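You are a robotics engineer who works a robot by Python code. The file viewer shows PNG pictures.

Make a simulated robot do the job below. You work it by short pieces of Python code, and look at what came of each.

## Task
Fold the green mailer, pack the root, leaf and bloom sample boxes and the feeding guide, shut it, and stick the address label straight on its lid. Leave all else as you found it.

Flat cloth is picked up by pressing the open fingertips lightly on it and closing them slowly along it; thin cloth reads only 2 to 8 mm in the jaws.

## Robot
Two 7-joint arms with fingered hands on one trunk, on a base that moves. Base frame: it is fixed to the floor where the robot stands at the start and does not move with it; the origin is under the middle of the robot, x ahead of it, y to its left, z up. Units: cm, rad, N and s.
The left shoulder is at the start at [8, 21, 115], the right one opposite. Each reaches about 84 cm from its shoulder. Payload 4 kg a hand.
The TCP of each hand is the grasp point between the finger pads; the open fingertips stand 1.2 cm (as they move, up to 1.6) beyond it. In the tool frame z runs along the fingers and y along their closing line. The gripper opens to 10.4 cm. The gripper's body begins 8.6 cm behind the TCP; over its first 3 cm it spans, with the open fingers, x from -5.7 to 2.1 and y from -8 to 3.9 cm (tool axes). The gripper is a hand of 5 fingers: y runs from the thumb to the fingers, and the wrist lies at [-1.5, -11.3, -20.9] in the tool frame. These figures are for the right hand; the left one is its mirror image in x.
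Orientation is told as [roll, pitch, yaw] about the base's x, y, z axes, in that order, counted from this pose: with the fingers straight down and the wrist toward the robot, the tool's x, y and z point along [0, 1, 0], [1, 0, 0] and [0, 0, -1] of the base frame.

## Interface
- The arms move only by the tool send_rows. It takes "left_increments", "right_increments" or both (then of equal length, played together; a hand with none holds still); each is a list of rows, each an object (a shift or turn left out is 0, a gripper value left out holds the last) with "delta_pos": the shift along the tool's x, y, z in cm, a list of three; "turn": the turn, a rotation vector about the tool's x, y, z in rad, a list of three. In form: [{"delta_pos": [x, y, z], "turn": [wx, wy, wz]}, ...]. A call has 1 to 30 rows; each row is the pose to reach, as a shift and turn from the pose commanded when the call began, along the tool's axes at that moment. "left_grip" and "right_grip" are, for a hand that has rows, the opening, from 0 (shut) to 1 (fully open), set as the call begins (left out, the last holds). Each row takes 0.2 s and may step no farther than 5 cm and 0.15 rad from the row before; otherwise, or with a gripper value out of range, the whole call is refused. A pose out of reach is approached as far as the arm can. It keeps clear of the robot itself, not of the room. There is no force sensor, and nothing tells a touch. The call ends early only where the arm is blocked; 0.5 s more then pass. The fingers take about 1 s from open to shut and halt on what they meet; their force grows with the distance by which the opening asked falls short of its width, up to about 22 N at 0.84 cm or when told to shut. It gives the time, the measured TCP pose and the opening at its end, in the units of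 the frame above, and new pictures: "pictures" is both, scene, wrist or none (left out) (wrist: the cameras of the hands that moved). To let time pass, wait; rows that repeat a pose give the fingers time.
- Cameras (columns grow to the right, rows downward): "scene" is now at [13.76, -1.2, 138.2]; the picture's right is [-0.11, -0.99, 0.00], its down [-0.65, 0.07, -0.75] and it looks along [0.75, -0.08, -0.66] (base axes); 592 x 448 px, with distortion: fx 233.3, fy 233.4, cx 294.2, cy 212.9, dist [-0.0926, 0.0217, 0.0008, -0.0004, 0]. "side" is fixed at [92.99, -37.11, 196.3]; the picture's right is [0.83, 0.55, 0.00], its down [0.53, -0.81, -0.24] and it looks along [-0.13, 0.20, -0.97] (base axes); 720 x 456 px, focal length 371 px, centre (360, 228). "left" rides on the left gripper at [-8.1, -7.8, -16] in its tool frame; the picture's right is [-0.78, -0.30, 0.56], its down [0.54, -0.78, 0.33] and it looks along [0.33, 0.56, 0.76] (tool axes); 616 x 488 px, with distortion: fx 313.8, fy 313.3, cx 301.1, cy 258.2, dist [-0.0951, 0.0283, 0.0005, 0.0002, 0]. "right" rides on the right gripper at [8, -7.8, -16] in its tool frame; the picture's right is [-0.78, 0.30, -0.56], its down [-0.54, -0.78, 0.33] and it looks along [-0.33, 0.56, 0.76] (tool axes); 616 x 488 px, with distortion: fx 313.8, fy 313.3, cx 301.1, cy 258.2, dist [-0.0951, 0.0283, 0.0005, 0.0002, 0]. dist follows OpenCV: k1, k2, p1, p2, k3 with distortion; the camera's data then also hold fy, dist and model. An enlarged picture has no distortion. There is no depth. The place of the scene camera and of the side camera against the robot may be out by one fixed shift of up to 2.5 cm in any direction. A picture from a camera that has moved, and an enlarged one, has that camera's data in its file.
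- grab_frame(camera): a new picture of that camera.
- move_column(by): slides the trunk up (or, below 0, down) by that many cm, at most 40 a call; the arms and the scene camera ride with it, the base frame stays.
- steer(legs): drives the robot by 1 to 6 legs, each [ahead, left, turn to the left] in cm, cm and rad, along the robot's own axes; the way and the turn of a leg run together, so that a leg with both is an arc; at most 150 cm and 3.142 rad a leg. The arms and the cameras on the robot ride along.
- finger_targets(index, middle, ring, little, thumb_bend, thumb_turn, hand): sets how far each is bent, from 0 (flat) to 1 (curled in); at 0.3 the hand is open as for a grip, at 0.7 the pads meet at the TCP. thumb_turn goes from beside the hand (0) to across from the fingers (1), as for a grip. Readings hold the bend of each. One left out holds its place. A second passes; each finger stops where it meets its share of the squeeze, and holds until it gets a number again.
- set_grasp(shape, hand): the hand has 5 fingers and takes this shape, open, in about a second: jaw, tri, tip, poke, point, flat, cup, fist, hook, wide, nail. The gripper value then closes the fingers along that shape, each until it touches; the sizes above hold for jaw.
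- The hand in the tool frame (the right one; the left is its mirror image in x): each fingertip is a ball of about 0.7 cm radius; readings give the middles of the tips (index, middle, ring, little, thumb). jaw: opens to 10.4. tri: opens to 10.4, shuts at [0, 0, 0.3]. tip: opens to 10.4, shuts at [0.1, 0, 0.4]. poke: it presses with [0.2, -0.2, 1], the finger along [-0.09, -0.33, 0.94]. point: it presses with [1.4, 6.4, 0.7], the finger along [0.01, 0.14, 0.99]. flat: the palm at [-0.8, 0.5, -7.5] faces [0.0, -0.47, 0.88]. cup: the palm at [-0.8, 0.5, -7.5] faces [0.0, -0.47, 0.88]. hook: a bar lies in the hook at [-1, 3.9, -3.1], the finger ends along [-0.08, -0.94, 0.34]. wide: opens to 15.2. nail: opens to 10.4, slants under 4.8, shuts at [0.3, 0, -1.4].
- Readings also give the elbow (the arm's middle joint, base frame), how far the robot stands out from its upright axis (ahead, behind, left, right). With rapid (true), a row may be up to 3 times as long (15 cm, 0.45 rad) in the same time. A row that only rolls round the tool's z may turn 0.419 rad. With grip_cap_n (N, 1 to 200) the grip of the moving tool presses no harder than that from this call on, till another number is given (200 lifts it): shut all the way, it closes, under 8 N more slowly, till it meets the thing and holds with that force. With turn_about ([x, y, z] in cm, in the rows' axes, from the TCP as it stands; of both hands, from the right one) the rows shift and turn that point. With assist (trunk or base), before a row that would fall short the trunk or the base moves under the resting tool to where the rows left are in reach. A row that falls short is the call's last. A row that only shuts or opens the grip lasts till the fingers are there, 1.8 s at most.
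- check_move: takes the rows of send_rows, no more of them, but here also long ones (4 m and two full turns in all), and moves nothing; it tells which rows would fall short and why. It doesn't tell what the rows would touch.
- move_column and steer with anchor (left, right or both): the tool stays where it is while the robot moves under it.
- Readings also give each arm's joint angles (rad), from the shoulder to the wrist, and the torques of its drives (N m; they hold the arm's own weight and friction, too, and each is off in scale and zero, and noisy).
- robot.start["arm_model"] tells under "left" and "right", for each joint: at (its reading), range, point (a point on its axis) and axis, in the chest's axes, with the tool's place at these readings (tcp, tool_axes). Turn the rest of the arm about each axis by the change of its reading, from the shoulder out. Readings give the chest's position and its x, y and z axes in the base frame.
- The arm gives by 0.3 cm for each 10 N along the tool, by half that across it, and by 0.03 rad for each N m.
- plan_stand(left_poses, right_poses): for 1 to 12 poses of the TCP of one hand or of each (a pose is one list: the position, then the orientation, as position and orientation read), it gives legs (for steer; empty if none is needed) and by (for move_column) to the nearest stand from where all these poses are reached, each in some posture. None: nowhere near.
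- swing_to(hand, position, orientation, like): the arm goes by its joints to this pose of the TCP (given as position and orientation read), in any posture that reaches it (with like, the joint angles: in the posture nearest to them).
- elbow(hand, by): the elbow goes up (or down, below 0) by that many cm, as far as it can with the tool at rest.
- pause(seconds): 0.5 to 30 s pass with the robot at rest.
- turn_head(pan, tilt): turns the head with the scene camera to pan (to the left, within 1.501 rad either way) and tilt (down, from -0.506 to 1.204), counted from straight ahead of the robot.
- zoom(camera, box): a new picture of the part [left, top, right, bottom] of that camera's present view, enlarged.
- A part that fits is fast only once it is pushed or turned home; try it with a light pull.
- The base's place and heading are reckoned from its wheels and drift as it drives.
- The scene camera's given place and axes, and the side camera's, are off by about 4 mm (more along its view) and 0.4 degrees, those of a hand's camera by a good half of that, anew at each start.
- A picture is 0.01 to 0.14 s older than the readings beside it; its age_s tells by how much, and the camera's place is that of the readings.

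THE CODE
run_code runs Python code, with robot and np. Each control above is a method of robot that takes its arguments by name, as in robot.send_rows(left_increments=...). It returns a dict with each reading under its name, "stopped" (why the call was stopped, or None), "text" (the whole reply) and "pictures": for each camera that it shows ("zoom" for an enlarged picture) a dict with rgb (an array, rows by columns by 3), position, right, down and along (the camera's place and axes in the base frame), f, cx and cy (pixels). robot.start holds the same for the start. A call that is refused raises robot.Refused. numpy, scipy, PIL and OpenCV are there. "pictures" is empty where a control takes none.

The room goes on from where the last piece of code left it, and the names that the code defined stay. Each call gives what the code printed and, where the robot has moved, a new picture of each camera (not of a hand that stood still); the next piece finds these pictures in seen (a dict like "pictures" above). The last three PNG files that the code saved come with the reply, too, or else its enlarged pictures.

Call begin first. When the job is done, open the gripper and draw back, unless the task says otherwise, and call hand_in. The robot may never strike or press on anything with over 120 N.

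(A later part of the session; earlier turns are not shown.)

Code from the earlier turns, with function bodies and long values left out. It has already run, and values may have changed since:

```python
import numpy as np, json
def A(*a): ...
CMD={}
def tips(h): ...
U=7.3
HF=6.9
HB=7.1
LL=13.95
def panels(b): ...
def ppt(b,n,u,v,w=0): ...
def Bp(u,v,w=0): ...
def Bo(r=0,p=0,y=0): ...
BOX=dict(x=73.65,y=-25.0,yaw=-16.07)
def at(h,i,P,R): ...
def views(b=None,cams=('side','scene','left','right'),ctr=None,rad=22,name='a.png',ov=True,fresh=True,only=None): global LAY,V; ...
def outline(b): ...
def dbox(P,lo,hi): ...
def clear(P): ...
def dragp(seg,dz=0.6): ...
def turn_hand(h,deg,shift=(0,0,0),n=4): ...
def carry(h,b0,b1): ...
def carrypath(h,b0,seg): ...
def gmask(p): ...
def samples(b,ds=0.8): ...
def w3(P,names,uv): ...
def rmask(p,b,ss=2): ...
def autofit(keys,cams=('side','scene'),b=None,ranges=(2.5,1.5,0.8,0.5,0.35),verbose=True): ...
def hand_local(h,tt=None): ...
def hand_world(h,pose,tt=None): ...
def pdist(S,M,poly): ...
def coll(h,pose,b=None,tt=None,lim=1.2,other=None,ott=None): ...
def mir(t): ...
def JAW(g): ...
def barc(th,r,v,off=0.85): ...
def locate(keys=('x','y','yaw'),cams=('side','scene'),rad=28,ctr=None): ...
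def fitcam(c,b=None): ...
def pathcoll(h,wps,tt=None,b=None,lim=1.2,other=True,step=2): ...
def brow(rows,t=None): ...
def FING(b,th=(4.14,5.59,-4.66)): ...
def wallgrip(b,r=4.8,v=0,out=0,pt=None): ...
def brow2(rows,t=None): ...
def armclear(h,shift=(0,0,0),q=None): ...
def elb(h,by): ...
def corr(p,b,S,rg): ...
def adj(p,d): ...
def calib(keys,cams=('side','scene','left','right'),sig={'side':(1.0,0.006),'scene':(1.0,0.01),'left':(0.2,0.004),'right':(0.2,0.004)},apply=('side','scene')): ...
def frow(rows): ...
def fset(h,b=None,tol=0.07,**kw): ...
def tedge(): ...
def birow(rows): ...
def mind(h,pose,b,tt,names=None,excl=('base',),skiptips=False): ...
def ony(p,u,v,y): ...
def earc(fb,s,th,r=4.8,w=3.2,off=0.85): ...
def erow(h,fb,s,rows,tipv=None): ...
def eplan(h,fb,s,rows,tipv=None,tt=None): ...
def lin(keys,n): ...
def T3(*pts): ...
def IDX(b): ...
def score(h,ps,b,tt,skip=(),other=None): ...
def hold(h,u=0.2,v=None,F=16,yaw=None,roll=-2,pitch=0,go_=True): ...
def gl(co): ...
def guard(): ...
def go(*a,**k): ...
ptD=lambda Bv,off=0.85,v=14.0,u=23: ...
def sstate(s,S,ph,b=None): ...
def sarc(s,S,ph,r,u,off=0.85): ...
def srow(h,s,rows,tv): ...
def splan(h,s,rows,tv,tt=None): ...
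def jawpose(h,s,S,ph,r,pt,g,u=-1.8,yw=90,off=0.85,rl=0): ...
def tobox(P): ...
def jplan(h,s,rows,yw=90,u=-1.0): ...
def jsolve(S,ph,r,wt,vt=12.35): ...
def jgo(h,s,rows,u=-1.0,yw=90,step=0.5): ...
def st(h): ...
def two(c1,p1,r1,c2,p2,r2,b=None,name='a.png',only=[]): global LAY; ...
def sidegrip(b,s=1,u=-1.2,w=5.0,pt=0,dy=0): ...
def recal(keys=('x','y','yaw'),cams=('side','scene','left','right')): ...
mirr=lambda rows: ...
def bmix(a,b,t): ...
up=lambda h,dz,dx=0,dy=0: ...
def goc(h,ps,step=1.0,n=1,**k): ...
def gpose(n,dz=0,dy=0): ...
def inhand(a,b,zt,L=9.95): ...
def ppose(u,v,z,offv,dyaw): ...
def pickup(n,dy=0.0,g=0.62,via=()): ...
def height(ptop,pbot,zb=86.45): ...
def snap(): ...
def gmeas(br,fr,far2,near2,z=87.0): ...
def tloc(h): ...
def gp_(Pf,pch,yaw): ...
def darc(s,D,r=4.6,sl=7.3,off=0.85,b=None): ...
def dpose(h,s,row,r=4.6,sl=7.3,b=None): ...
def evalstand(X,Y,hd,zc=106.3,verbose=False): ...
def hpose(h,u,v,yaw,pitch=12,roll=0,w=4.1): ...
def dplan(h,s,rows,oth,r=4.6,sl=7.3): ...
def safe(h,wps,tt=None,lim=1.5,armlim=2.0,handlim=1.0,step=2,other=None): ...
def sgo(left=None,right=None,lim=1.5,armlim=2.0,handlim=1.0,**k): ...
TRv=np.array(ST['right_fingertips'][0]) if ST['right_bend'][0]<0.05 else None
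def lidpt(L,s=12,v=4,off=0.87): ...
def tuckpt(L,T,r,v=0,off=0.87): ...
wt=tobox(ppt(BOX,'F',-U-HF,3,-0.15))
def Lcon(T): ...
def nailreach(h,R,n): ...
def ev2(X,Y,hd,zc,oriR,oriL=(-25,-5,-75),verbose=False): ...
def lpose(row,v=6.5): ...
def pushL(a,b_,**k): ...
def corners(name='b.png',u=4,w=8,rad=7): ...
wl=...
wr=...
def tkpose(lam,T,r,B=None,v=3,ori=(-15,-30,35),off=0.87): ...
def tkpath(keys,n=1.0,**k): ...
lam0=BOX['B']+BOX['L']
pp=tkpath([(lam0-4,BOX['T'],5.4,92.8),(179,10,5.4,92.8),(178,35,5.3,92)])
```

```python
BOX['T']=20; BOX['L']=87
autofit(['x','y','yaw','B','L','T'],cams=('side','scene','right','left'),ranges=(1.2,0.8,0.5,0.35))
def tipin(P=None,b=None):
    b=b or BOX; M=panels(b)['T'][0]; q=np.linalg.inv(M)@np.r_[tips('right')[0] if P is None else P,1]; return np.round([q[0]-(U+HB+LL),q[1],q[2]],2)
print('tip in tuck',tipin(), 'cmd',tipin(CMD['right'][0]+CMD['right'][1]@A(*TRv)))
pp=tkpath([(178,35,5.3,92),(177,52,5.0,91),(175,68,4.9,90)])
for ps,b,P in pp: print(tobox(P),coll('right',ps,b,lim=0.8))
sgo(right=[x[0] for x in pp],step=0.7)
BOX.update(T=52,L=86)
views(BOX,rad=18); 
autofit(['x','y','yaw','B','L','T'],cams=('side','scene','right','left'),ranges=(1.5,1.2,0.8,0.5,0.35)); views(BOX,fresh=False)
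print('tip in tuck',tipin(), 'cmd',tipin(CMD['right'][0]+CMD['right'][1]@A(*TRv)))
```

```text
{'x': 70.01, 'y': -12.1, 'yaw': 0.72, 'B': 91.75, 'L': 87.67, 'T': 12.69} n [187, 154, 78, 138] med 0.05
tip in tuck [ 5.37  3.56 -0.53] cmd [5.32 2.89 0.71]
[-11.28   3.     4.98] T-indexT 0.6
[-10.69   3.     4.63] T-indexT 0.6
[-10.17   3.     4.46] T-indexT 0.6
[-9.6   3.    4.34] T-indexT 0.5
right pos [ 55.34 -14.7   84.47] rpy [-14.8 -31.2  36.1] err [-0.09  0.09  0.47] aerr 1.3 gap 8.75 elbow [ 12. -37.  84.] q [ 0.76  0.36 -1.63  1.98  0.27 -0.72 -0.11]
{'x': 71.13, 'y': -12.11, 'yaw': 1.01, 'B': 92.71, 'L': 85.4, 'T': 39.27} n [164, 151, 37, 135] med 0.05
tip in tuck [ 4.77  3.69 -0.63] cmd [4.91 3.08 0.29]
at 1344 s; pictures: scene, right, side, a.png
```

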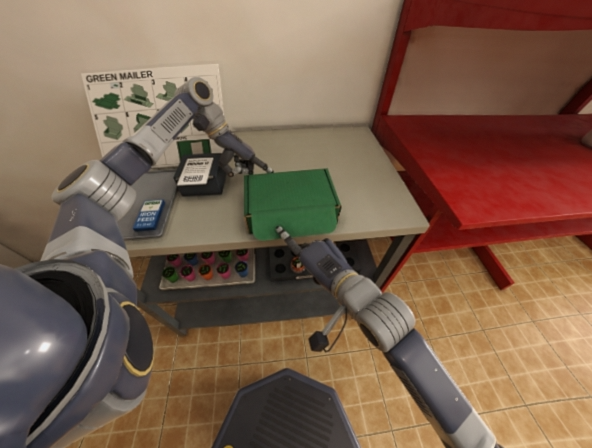

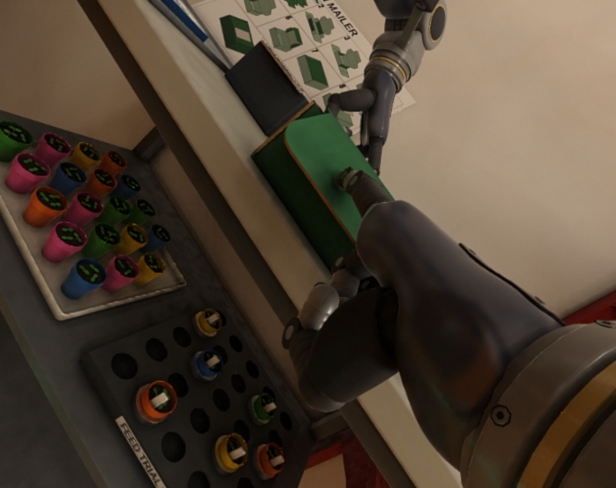

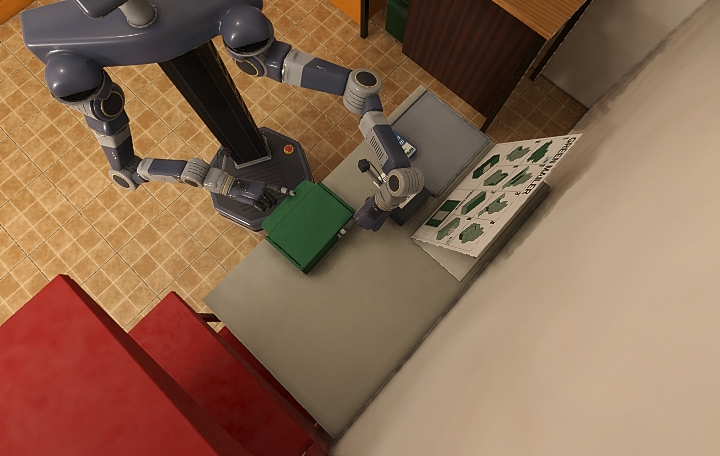

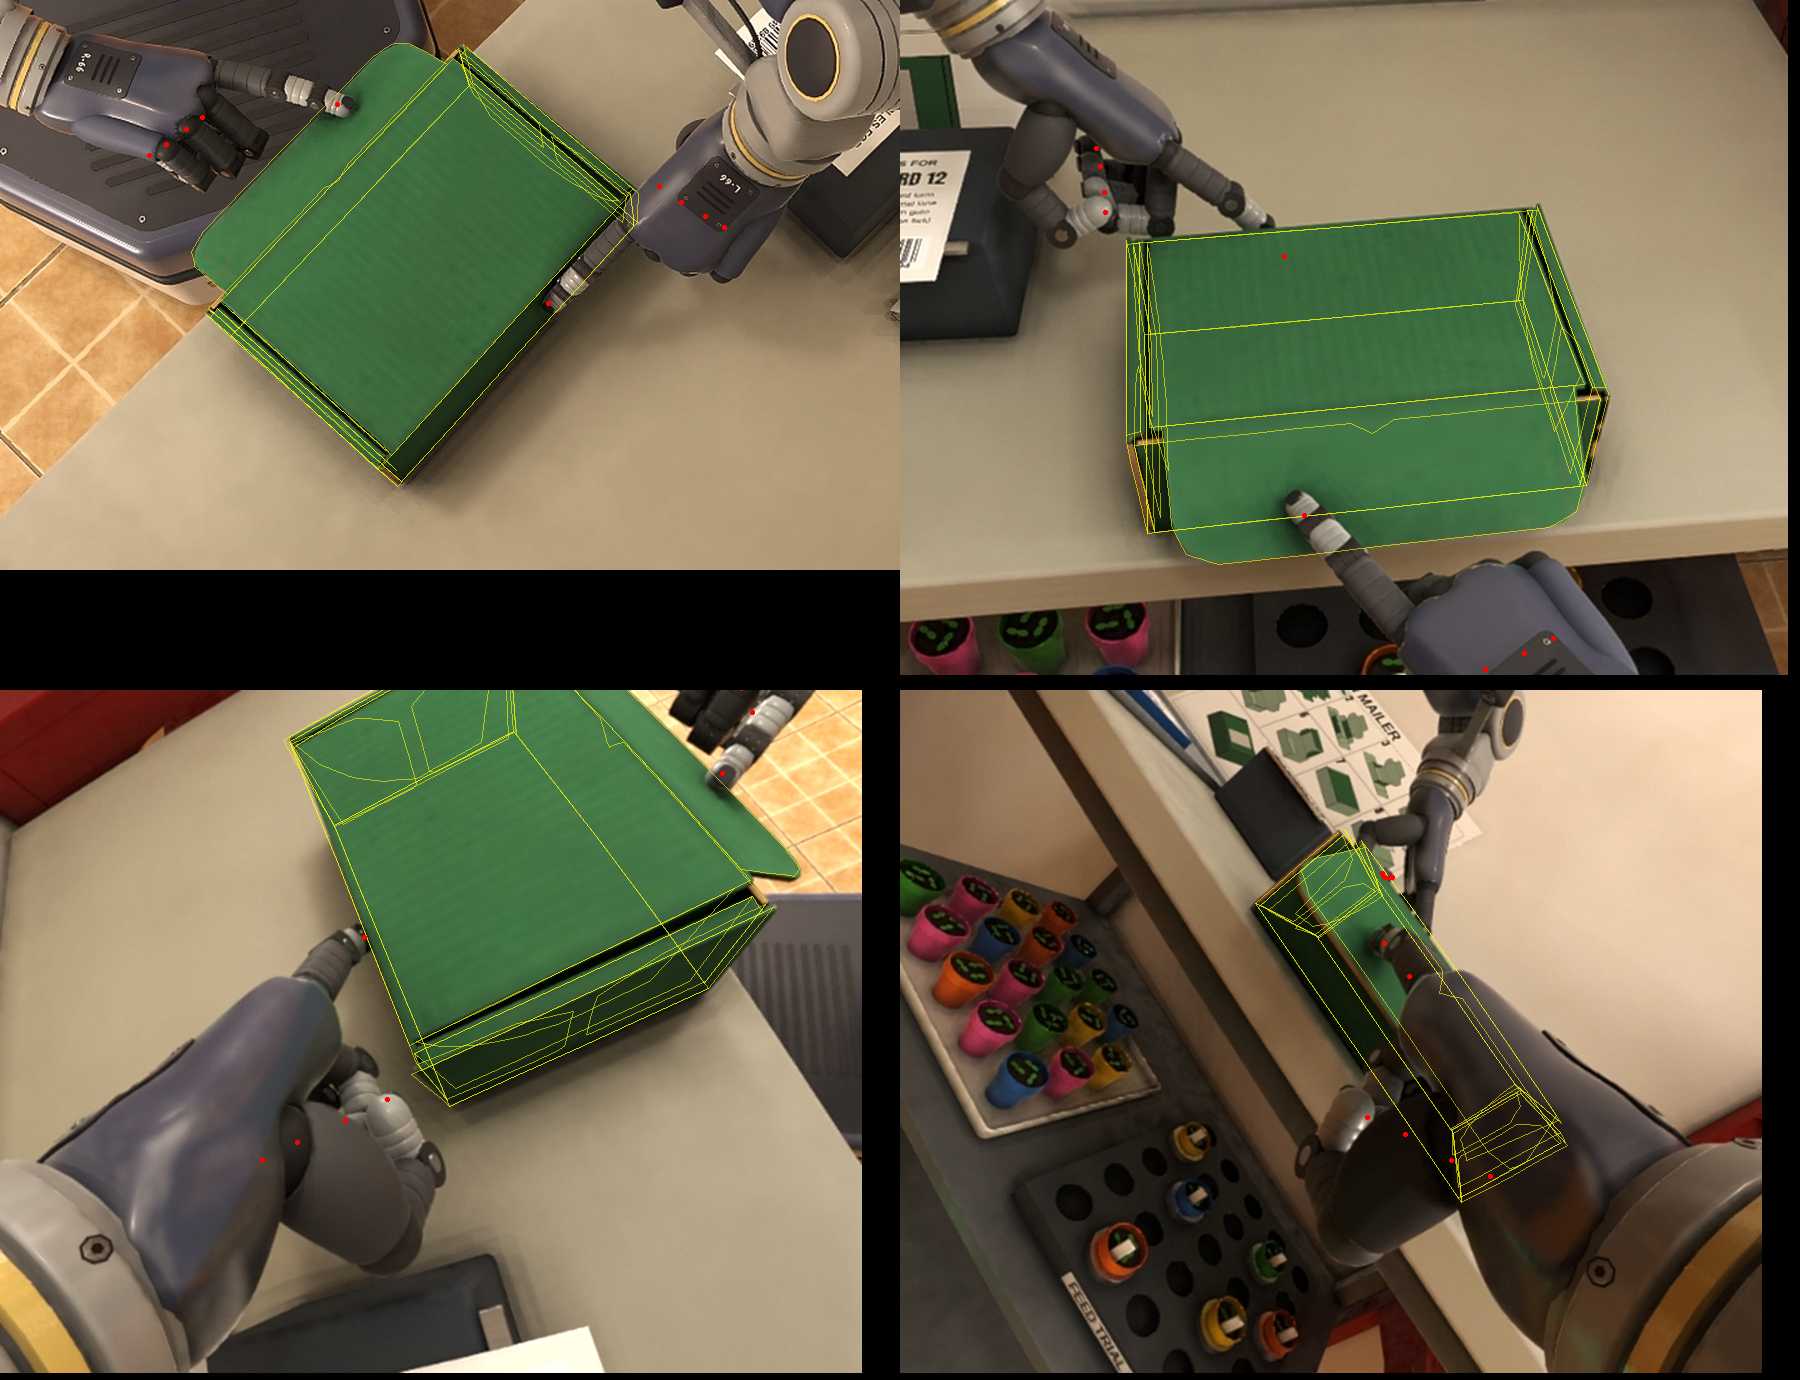

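```python
def fitT(keys=('x','y','yaw','B','L','T'),rg=(1.5,1.2,0.8,0.5,0.35)):
    views(BOX,rad=18); autofit(list(keys),cams=('side','scene','right','left'),ranges=rg); views(BOX,fresh=False)
    print('lam %.1f'%(BOX['B']+BOX['L']),'tip in tuck',tipin(), 'cmd',tipin(CMD['right'][0]+CMD['right'][1]@A(*TRv)),'left tip',tobox(tips('left')[0]),'tuck end',tobox(ppt(BOX,'T',U+HB+LL+6.6,0,0)))
pp=tkpath([(178,39,4.9,92.5),(177,52,4.9,92),(175,66,4.9,91)],off=-0.3,n=0.6)
for ps,b,P in pp: print(tobox(P))
sgo(right=[x[0] for x in pp],step=0.6)
BOX.update(T=58,L=84.5)
fitT()
```

```text
[-10.29   3.     4.14]
[-9.87  3.    3.93]
[-9.37  3.    3.88]
[-8.83  3.    3.88]
right pos [ 57.06 -14.53  83.78] rpy [-15.4 -31.2  37.1] err [-0.27  0.33  0.25] aerr 1.6 gap 8.59 elbow [ 14. -38.  84.] q [ 0.64  0.41 -1.53  1.91  0.29 -0.68 -0.1 ]
{'x': 71.44, 'y': -12.53, 'yaw': -1.12, 'B': 96.11, 'L': 81.39, 'T': 66.11} n [167, 114, 49, 120] med 0.09
lam 177.5 tip in tuck [ 4.08  3.48 -0.56] cmd [4.22 3.08 0.01] left tip [7.45 3.57 4.82] tuck end [-10.33  -0.     1.76]
at 1347 s; pictures: scene, right, left, side, a.png
```

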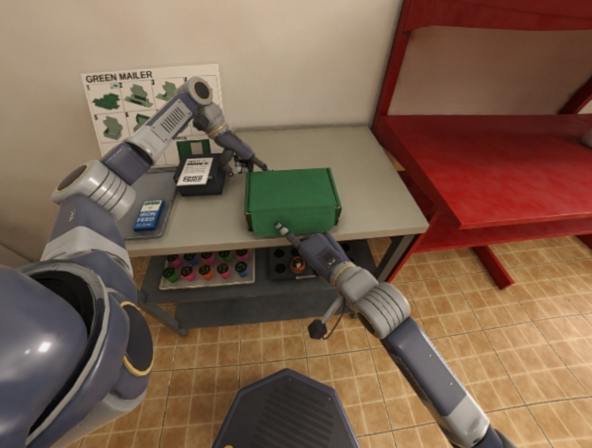

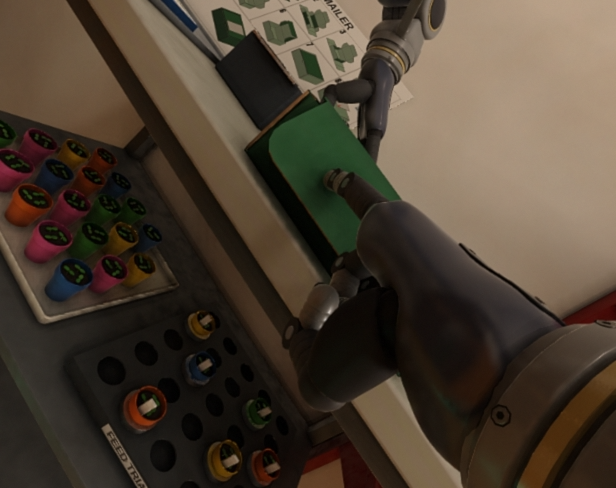

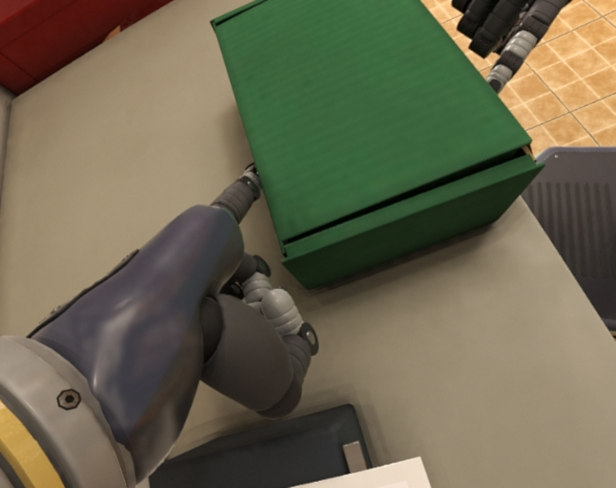

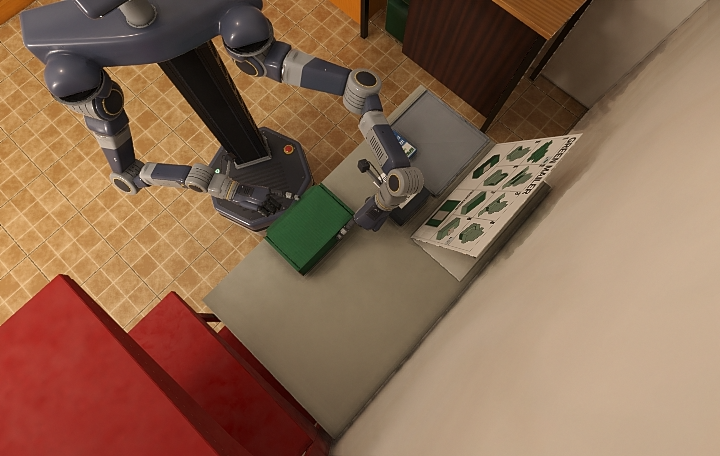

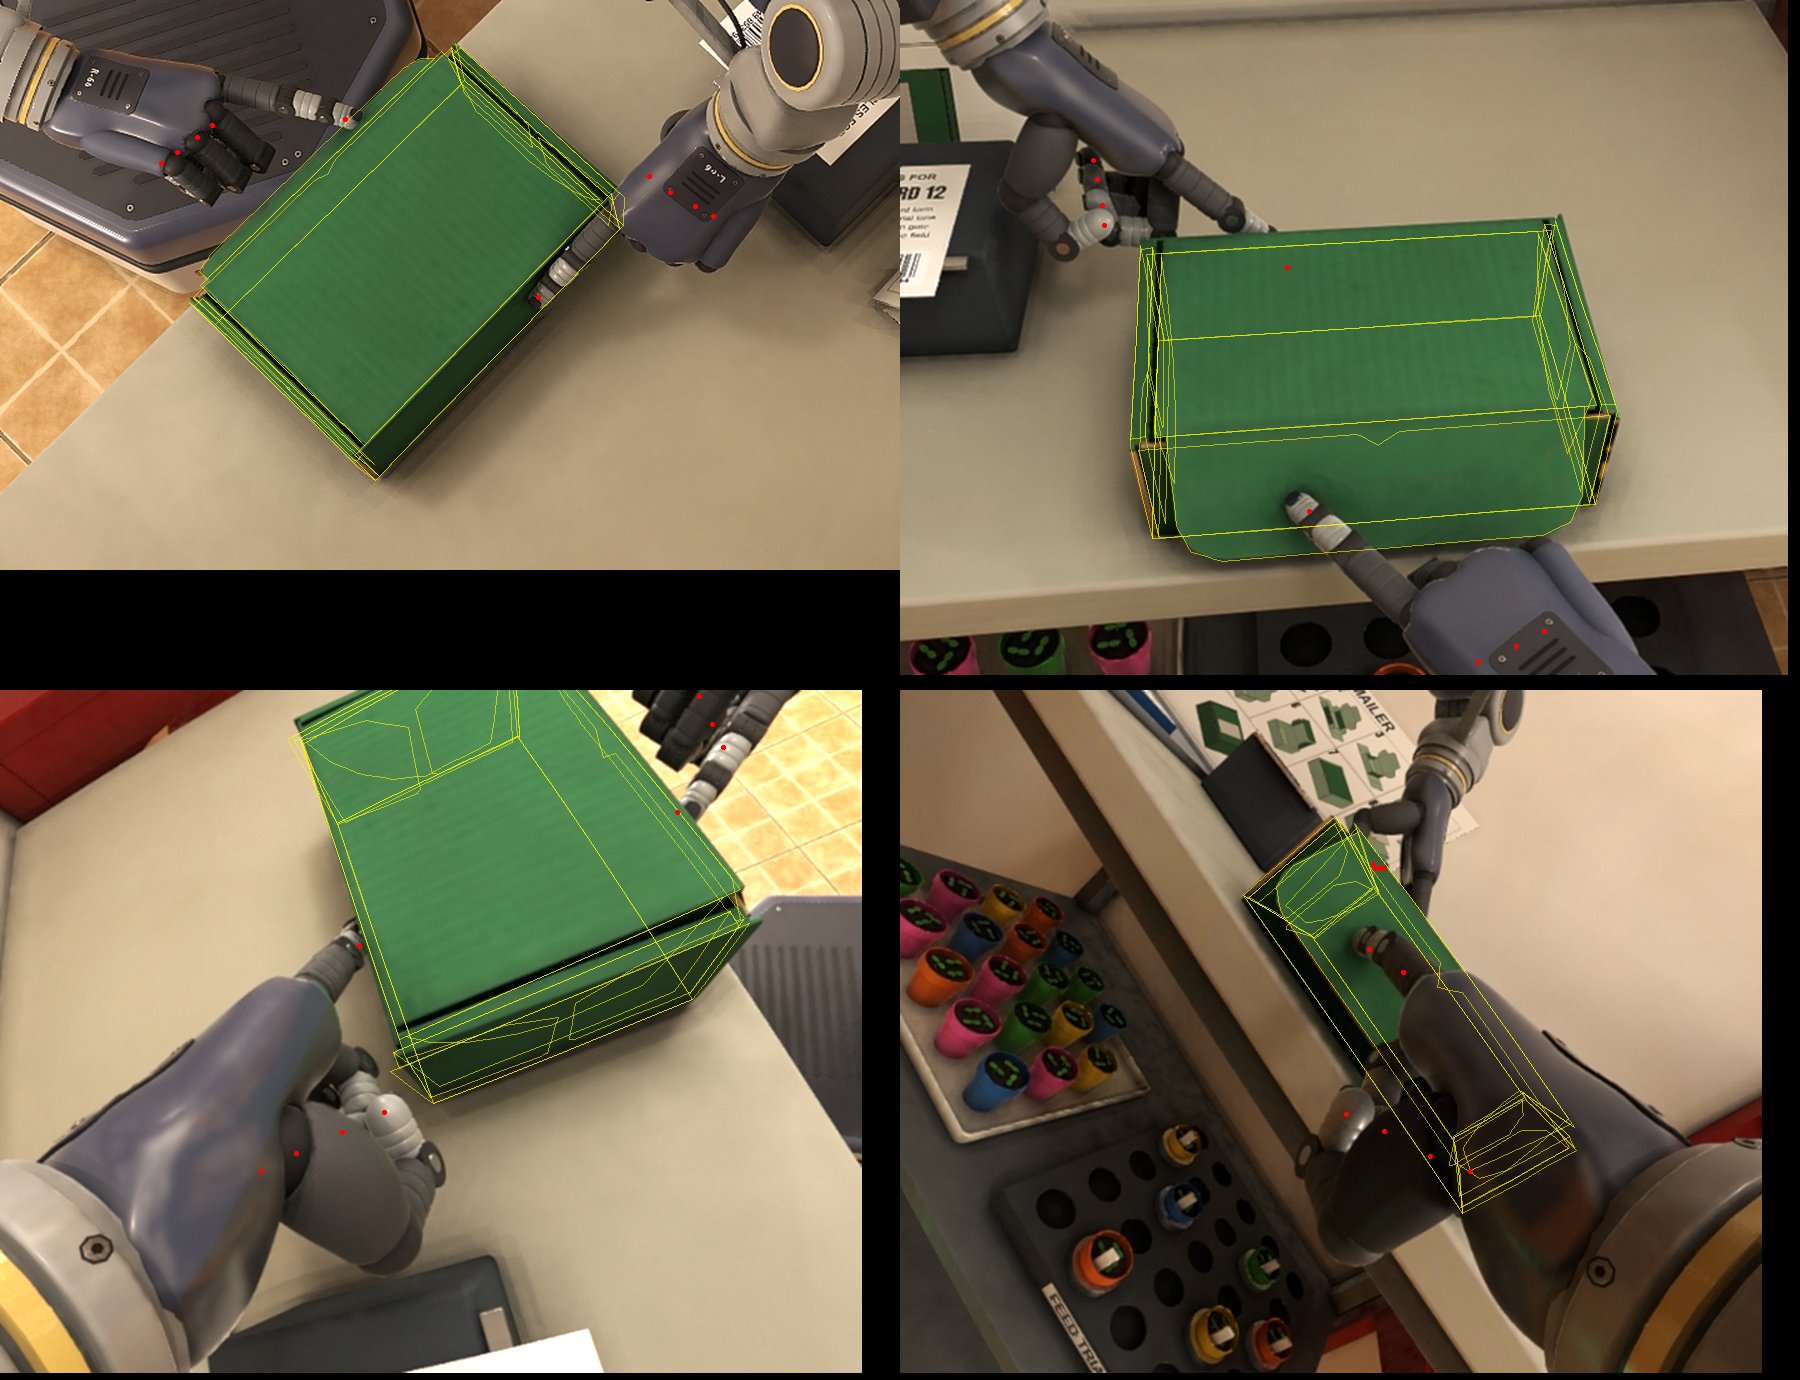

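```python
BOX.update(pitch=-2.5,z=86.6,B=92.8,L=84,T=62)
autofit(['x','y','z','yaw','pitch','roll','B','L','T'],cams=('side','scene','right','left'),ranges=(1.0,0.8,0.5,0.35)); views(BOX,fresh=False)
print('lam %.1f'%(BOX['B']+BOX['L']),'tip in tuck',tipin(), 'cmd',tipin(CMD['right'][0]+CMD['right'][1]@A(*TRv)),'left tip',tobox(tips('left')[0]),'tuck end',tobox(ppt(BOX,'T',U+HB+LL+6.6,0,0)))
print([Bp(u,v,0).round(2) for u in(-U,U) for v in(-11,11)])
```

```text
{'x': 71.71, 'y': -12.59, 'z': 86.8, 'yaw': -1.47, 'pitch': -5.76, 'roll': -0.25, 'B': 93.96, 'L': 82.22, 'T': 63.47} n [160, 153, 62, 146] med 0.04
lam 176.2 tip in tuck [ 4.05  3.46 -0.48] cmd [4.21 3.06 0.09] left tip [7.55 3.65 3.59] tuck end [-10.44  -0.     2.32]
[array([ 64.16, -23.4 ,  86.12]), array([64.74, -1.41, 86.02]), array([ 78.68, -23.77,  87.58]), array([79.26, -1.78, 87.48])]
at 1347 s; pictures: a.png
```

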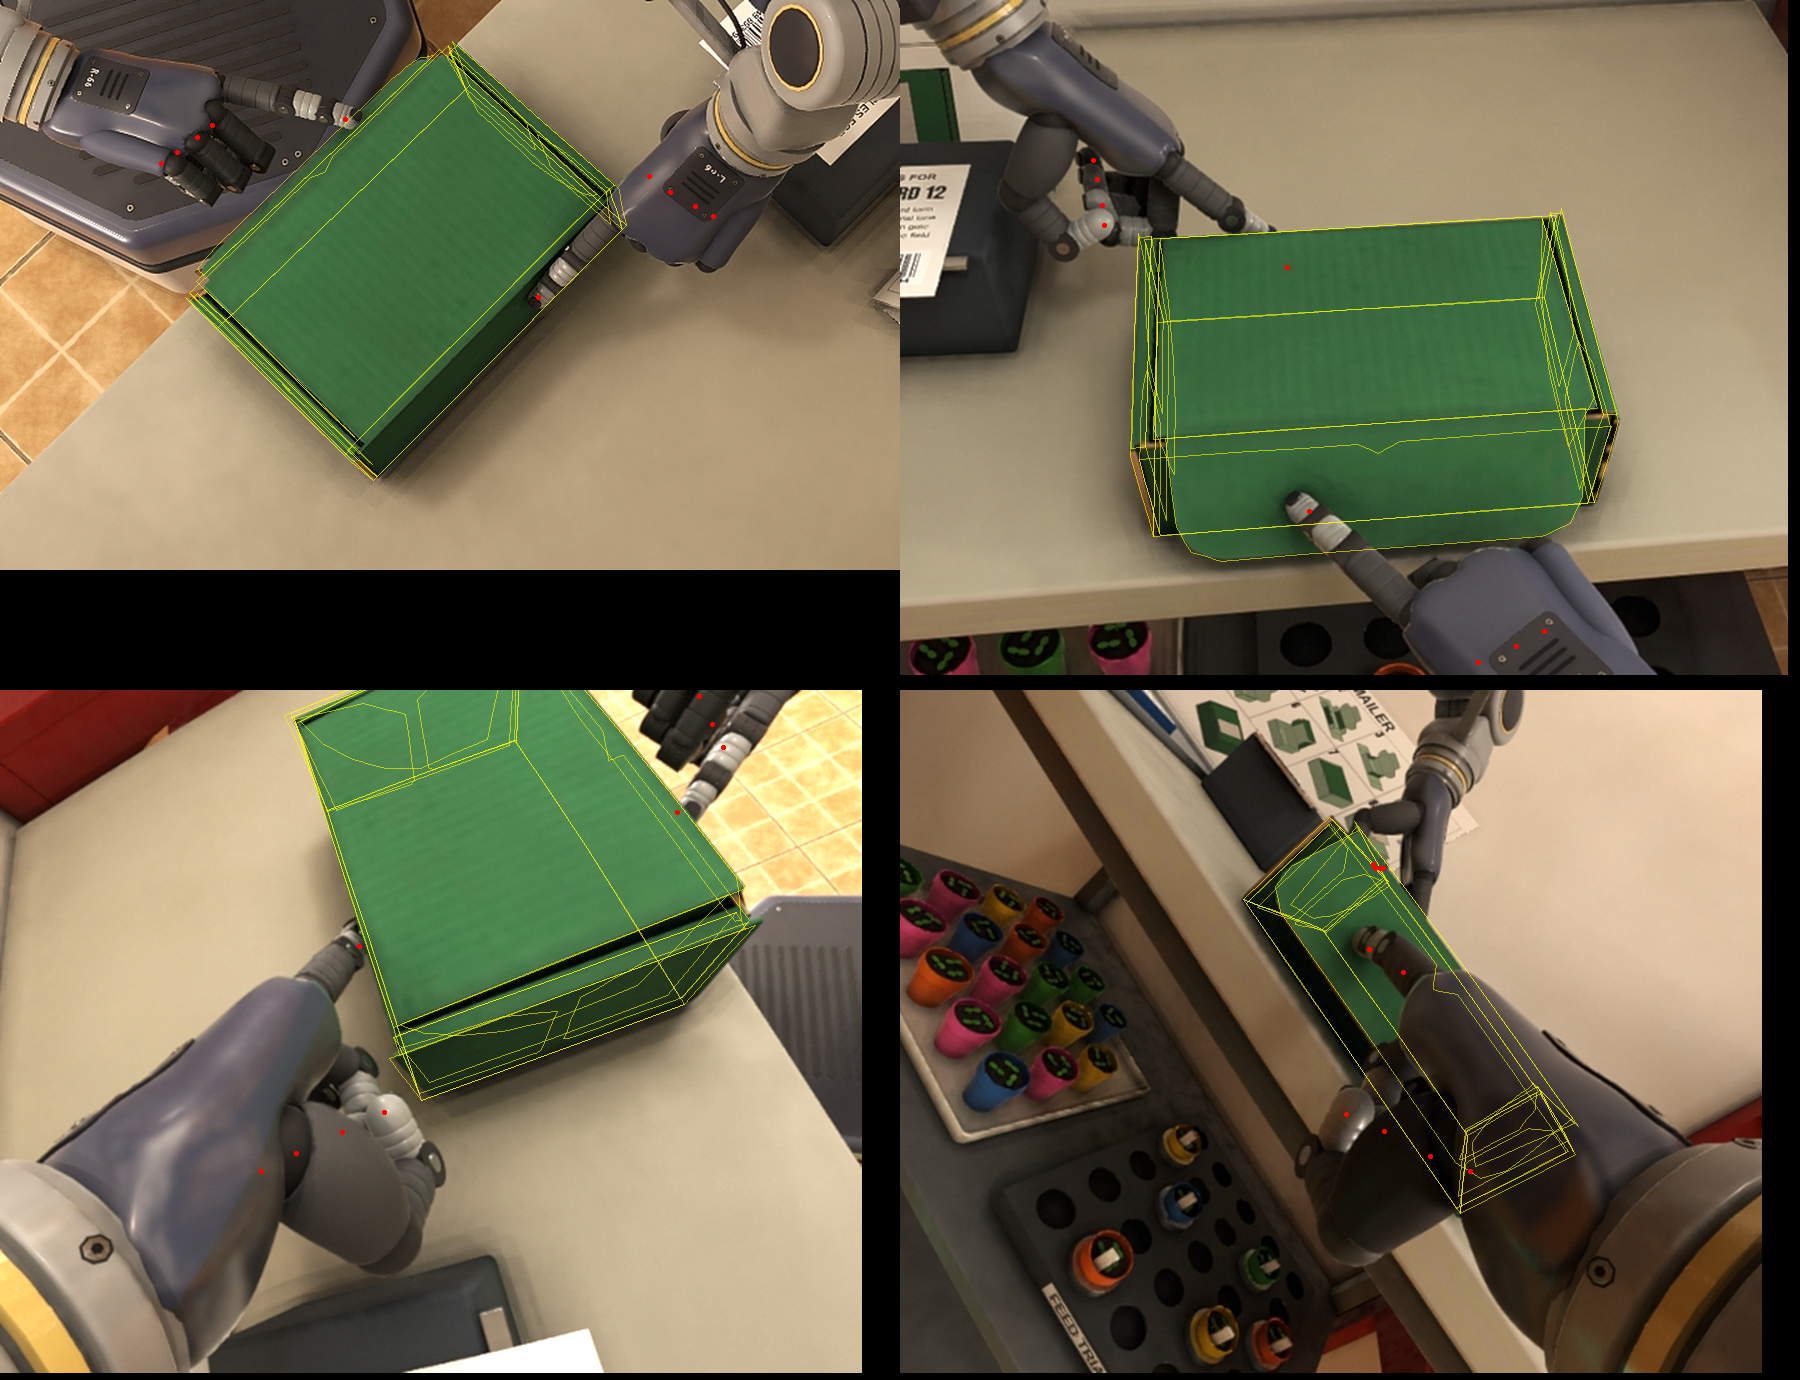

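```python
print('now',CMD['right'][0]+CMD['right'][1]@A(*TRv))
BOX.update(pitch=0,roll=0,z=86.3,x=71.75,B=93.5)
pp=tkpath([(175,66,4.2,93.5),(170,76,4.2,93.5),(165,84,4.2,93.5)],off=-0.1,n=0.6)
for ps,b,P in pp: print(P,tobox(P))
sgo(right=[x[0] for x in pp],step=0.6)
BOX.update(T=82,L=72)
fitT(('x','y','z','yaw','pitch','B','L','T'))
```

```text
now [62.24 -9.27 90.18]
[63.08 -9.37 91.4 ] [-8.75  3.    5.1 ]
[63.34 -9.37 91.93] [-8.49  3.    5.63]
[63.49 -9.38 92.3 ] [-8.34  3.    6.  ]
[63.64 -9.38 92.67] [-8.19  3.    6.37]
[63.81 -9.39 93.04] [-8.02  3.    6.74]
right pos [ 58.5 -14.4  86.5] rpy [-15.3 -30.9  34.8] err [-0.16  0.35  0.11] aerr 1.4 gap 8.75 elbow [ 17. -38.  85.] q [ 0.45  0.47 -1.35  1.92  0.24 -0.79  0.01]
{'x': 70.94, 'y': -11.94, 'z': 86.19, 'yaw': 1.83, 'pitch': -3.01, 'B': 91.4, 'L': 80.06, 'T': 85.53} n [150, 130, 47, 164] med 0.03
lam 171.5 tip in tuck [ 1.5   3.49 -0.17] cmd [1.91 2.78 0.43] left tip [8.27 2.71 4.44] tuck end [-8.15 -0.    2.74]
at 1349 s; pictures: scene, right, left, side, a.png
```

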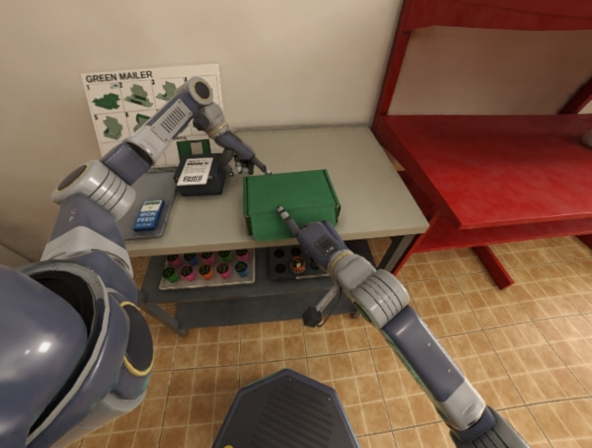

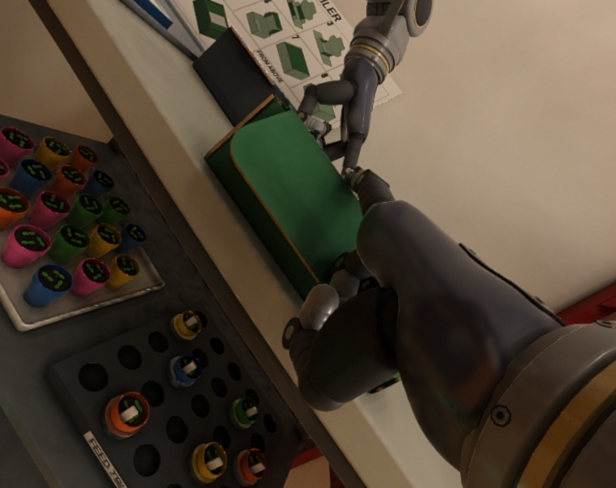

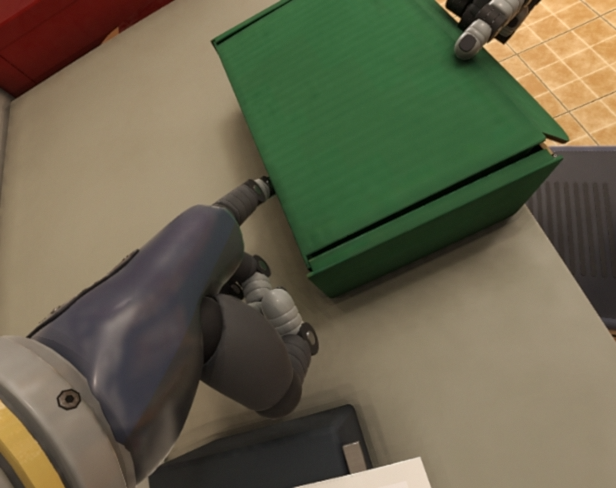

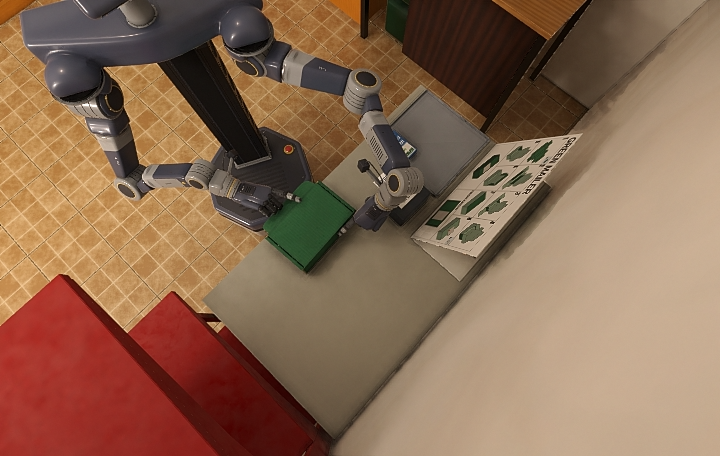

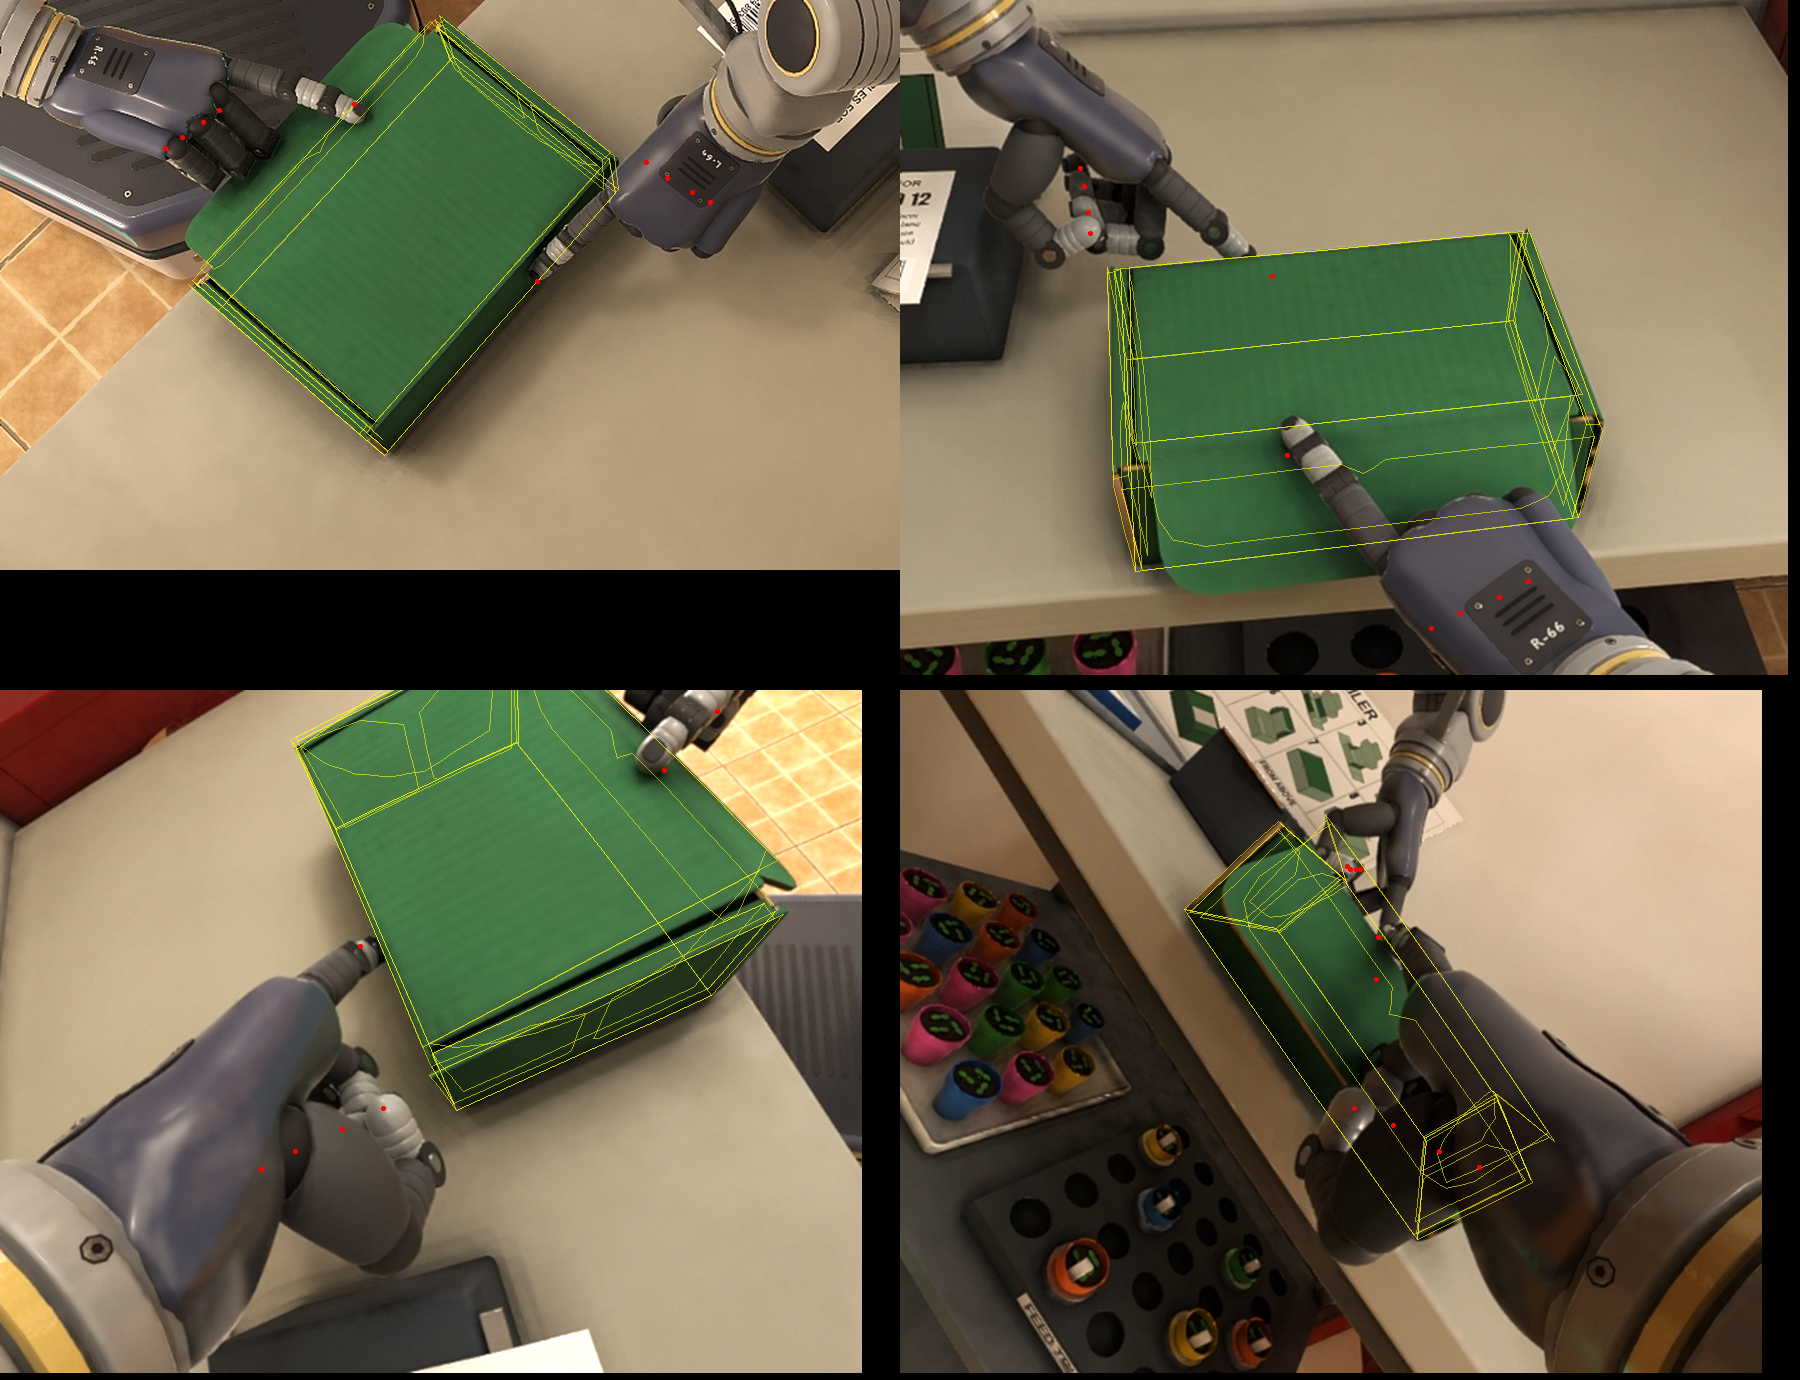

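```python
p,R=CMD['right']
sgo(right=[(p+A(-2,0,1.5),R),(p+A(-6,-1,4),R),(p+A(-10,-3,6),R)],step=1.0)
BOX.update(pitch=0,roll=0,z=86.3,B=93,L=62,T=42,x=70.7)
views(BOX,rad=20)
autofit(['x','y','yaw','B','L','T'],cams=('side','scene','right','left'),ranges=(2.5,1.5,1.0,0.8,0.5,0.35)); views(BOX,fresh=False)
```

```text
right pos [ 48.57 -17.58  92.55] rpy [-14.9 -30.2  33.6] err [-0.09  0.18  0.16] aerr 0.3 gap 8.63 elbow [ 11. -37.  84.] q [ 0.89  0.36 -1.6   2.35  0.32 -1.09 -0.1 ]
{'x': 70.83, 'y': -11.97, 'yaw': 2.09, 'B': 92.38, 'L': 70.92, 'T': 37.14} n [165, 197, 54, 129] med 0.04
at 1352 s; pictures: scene, right, side, a.png
```

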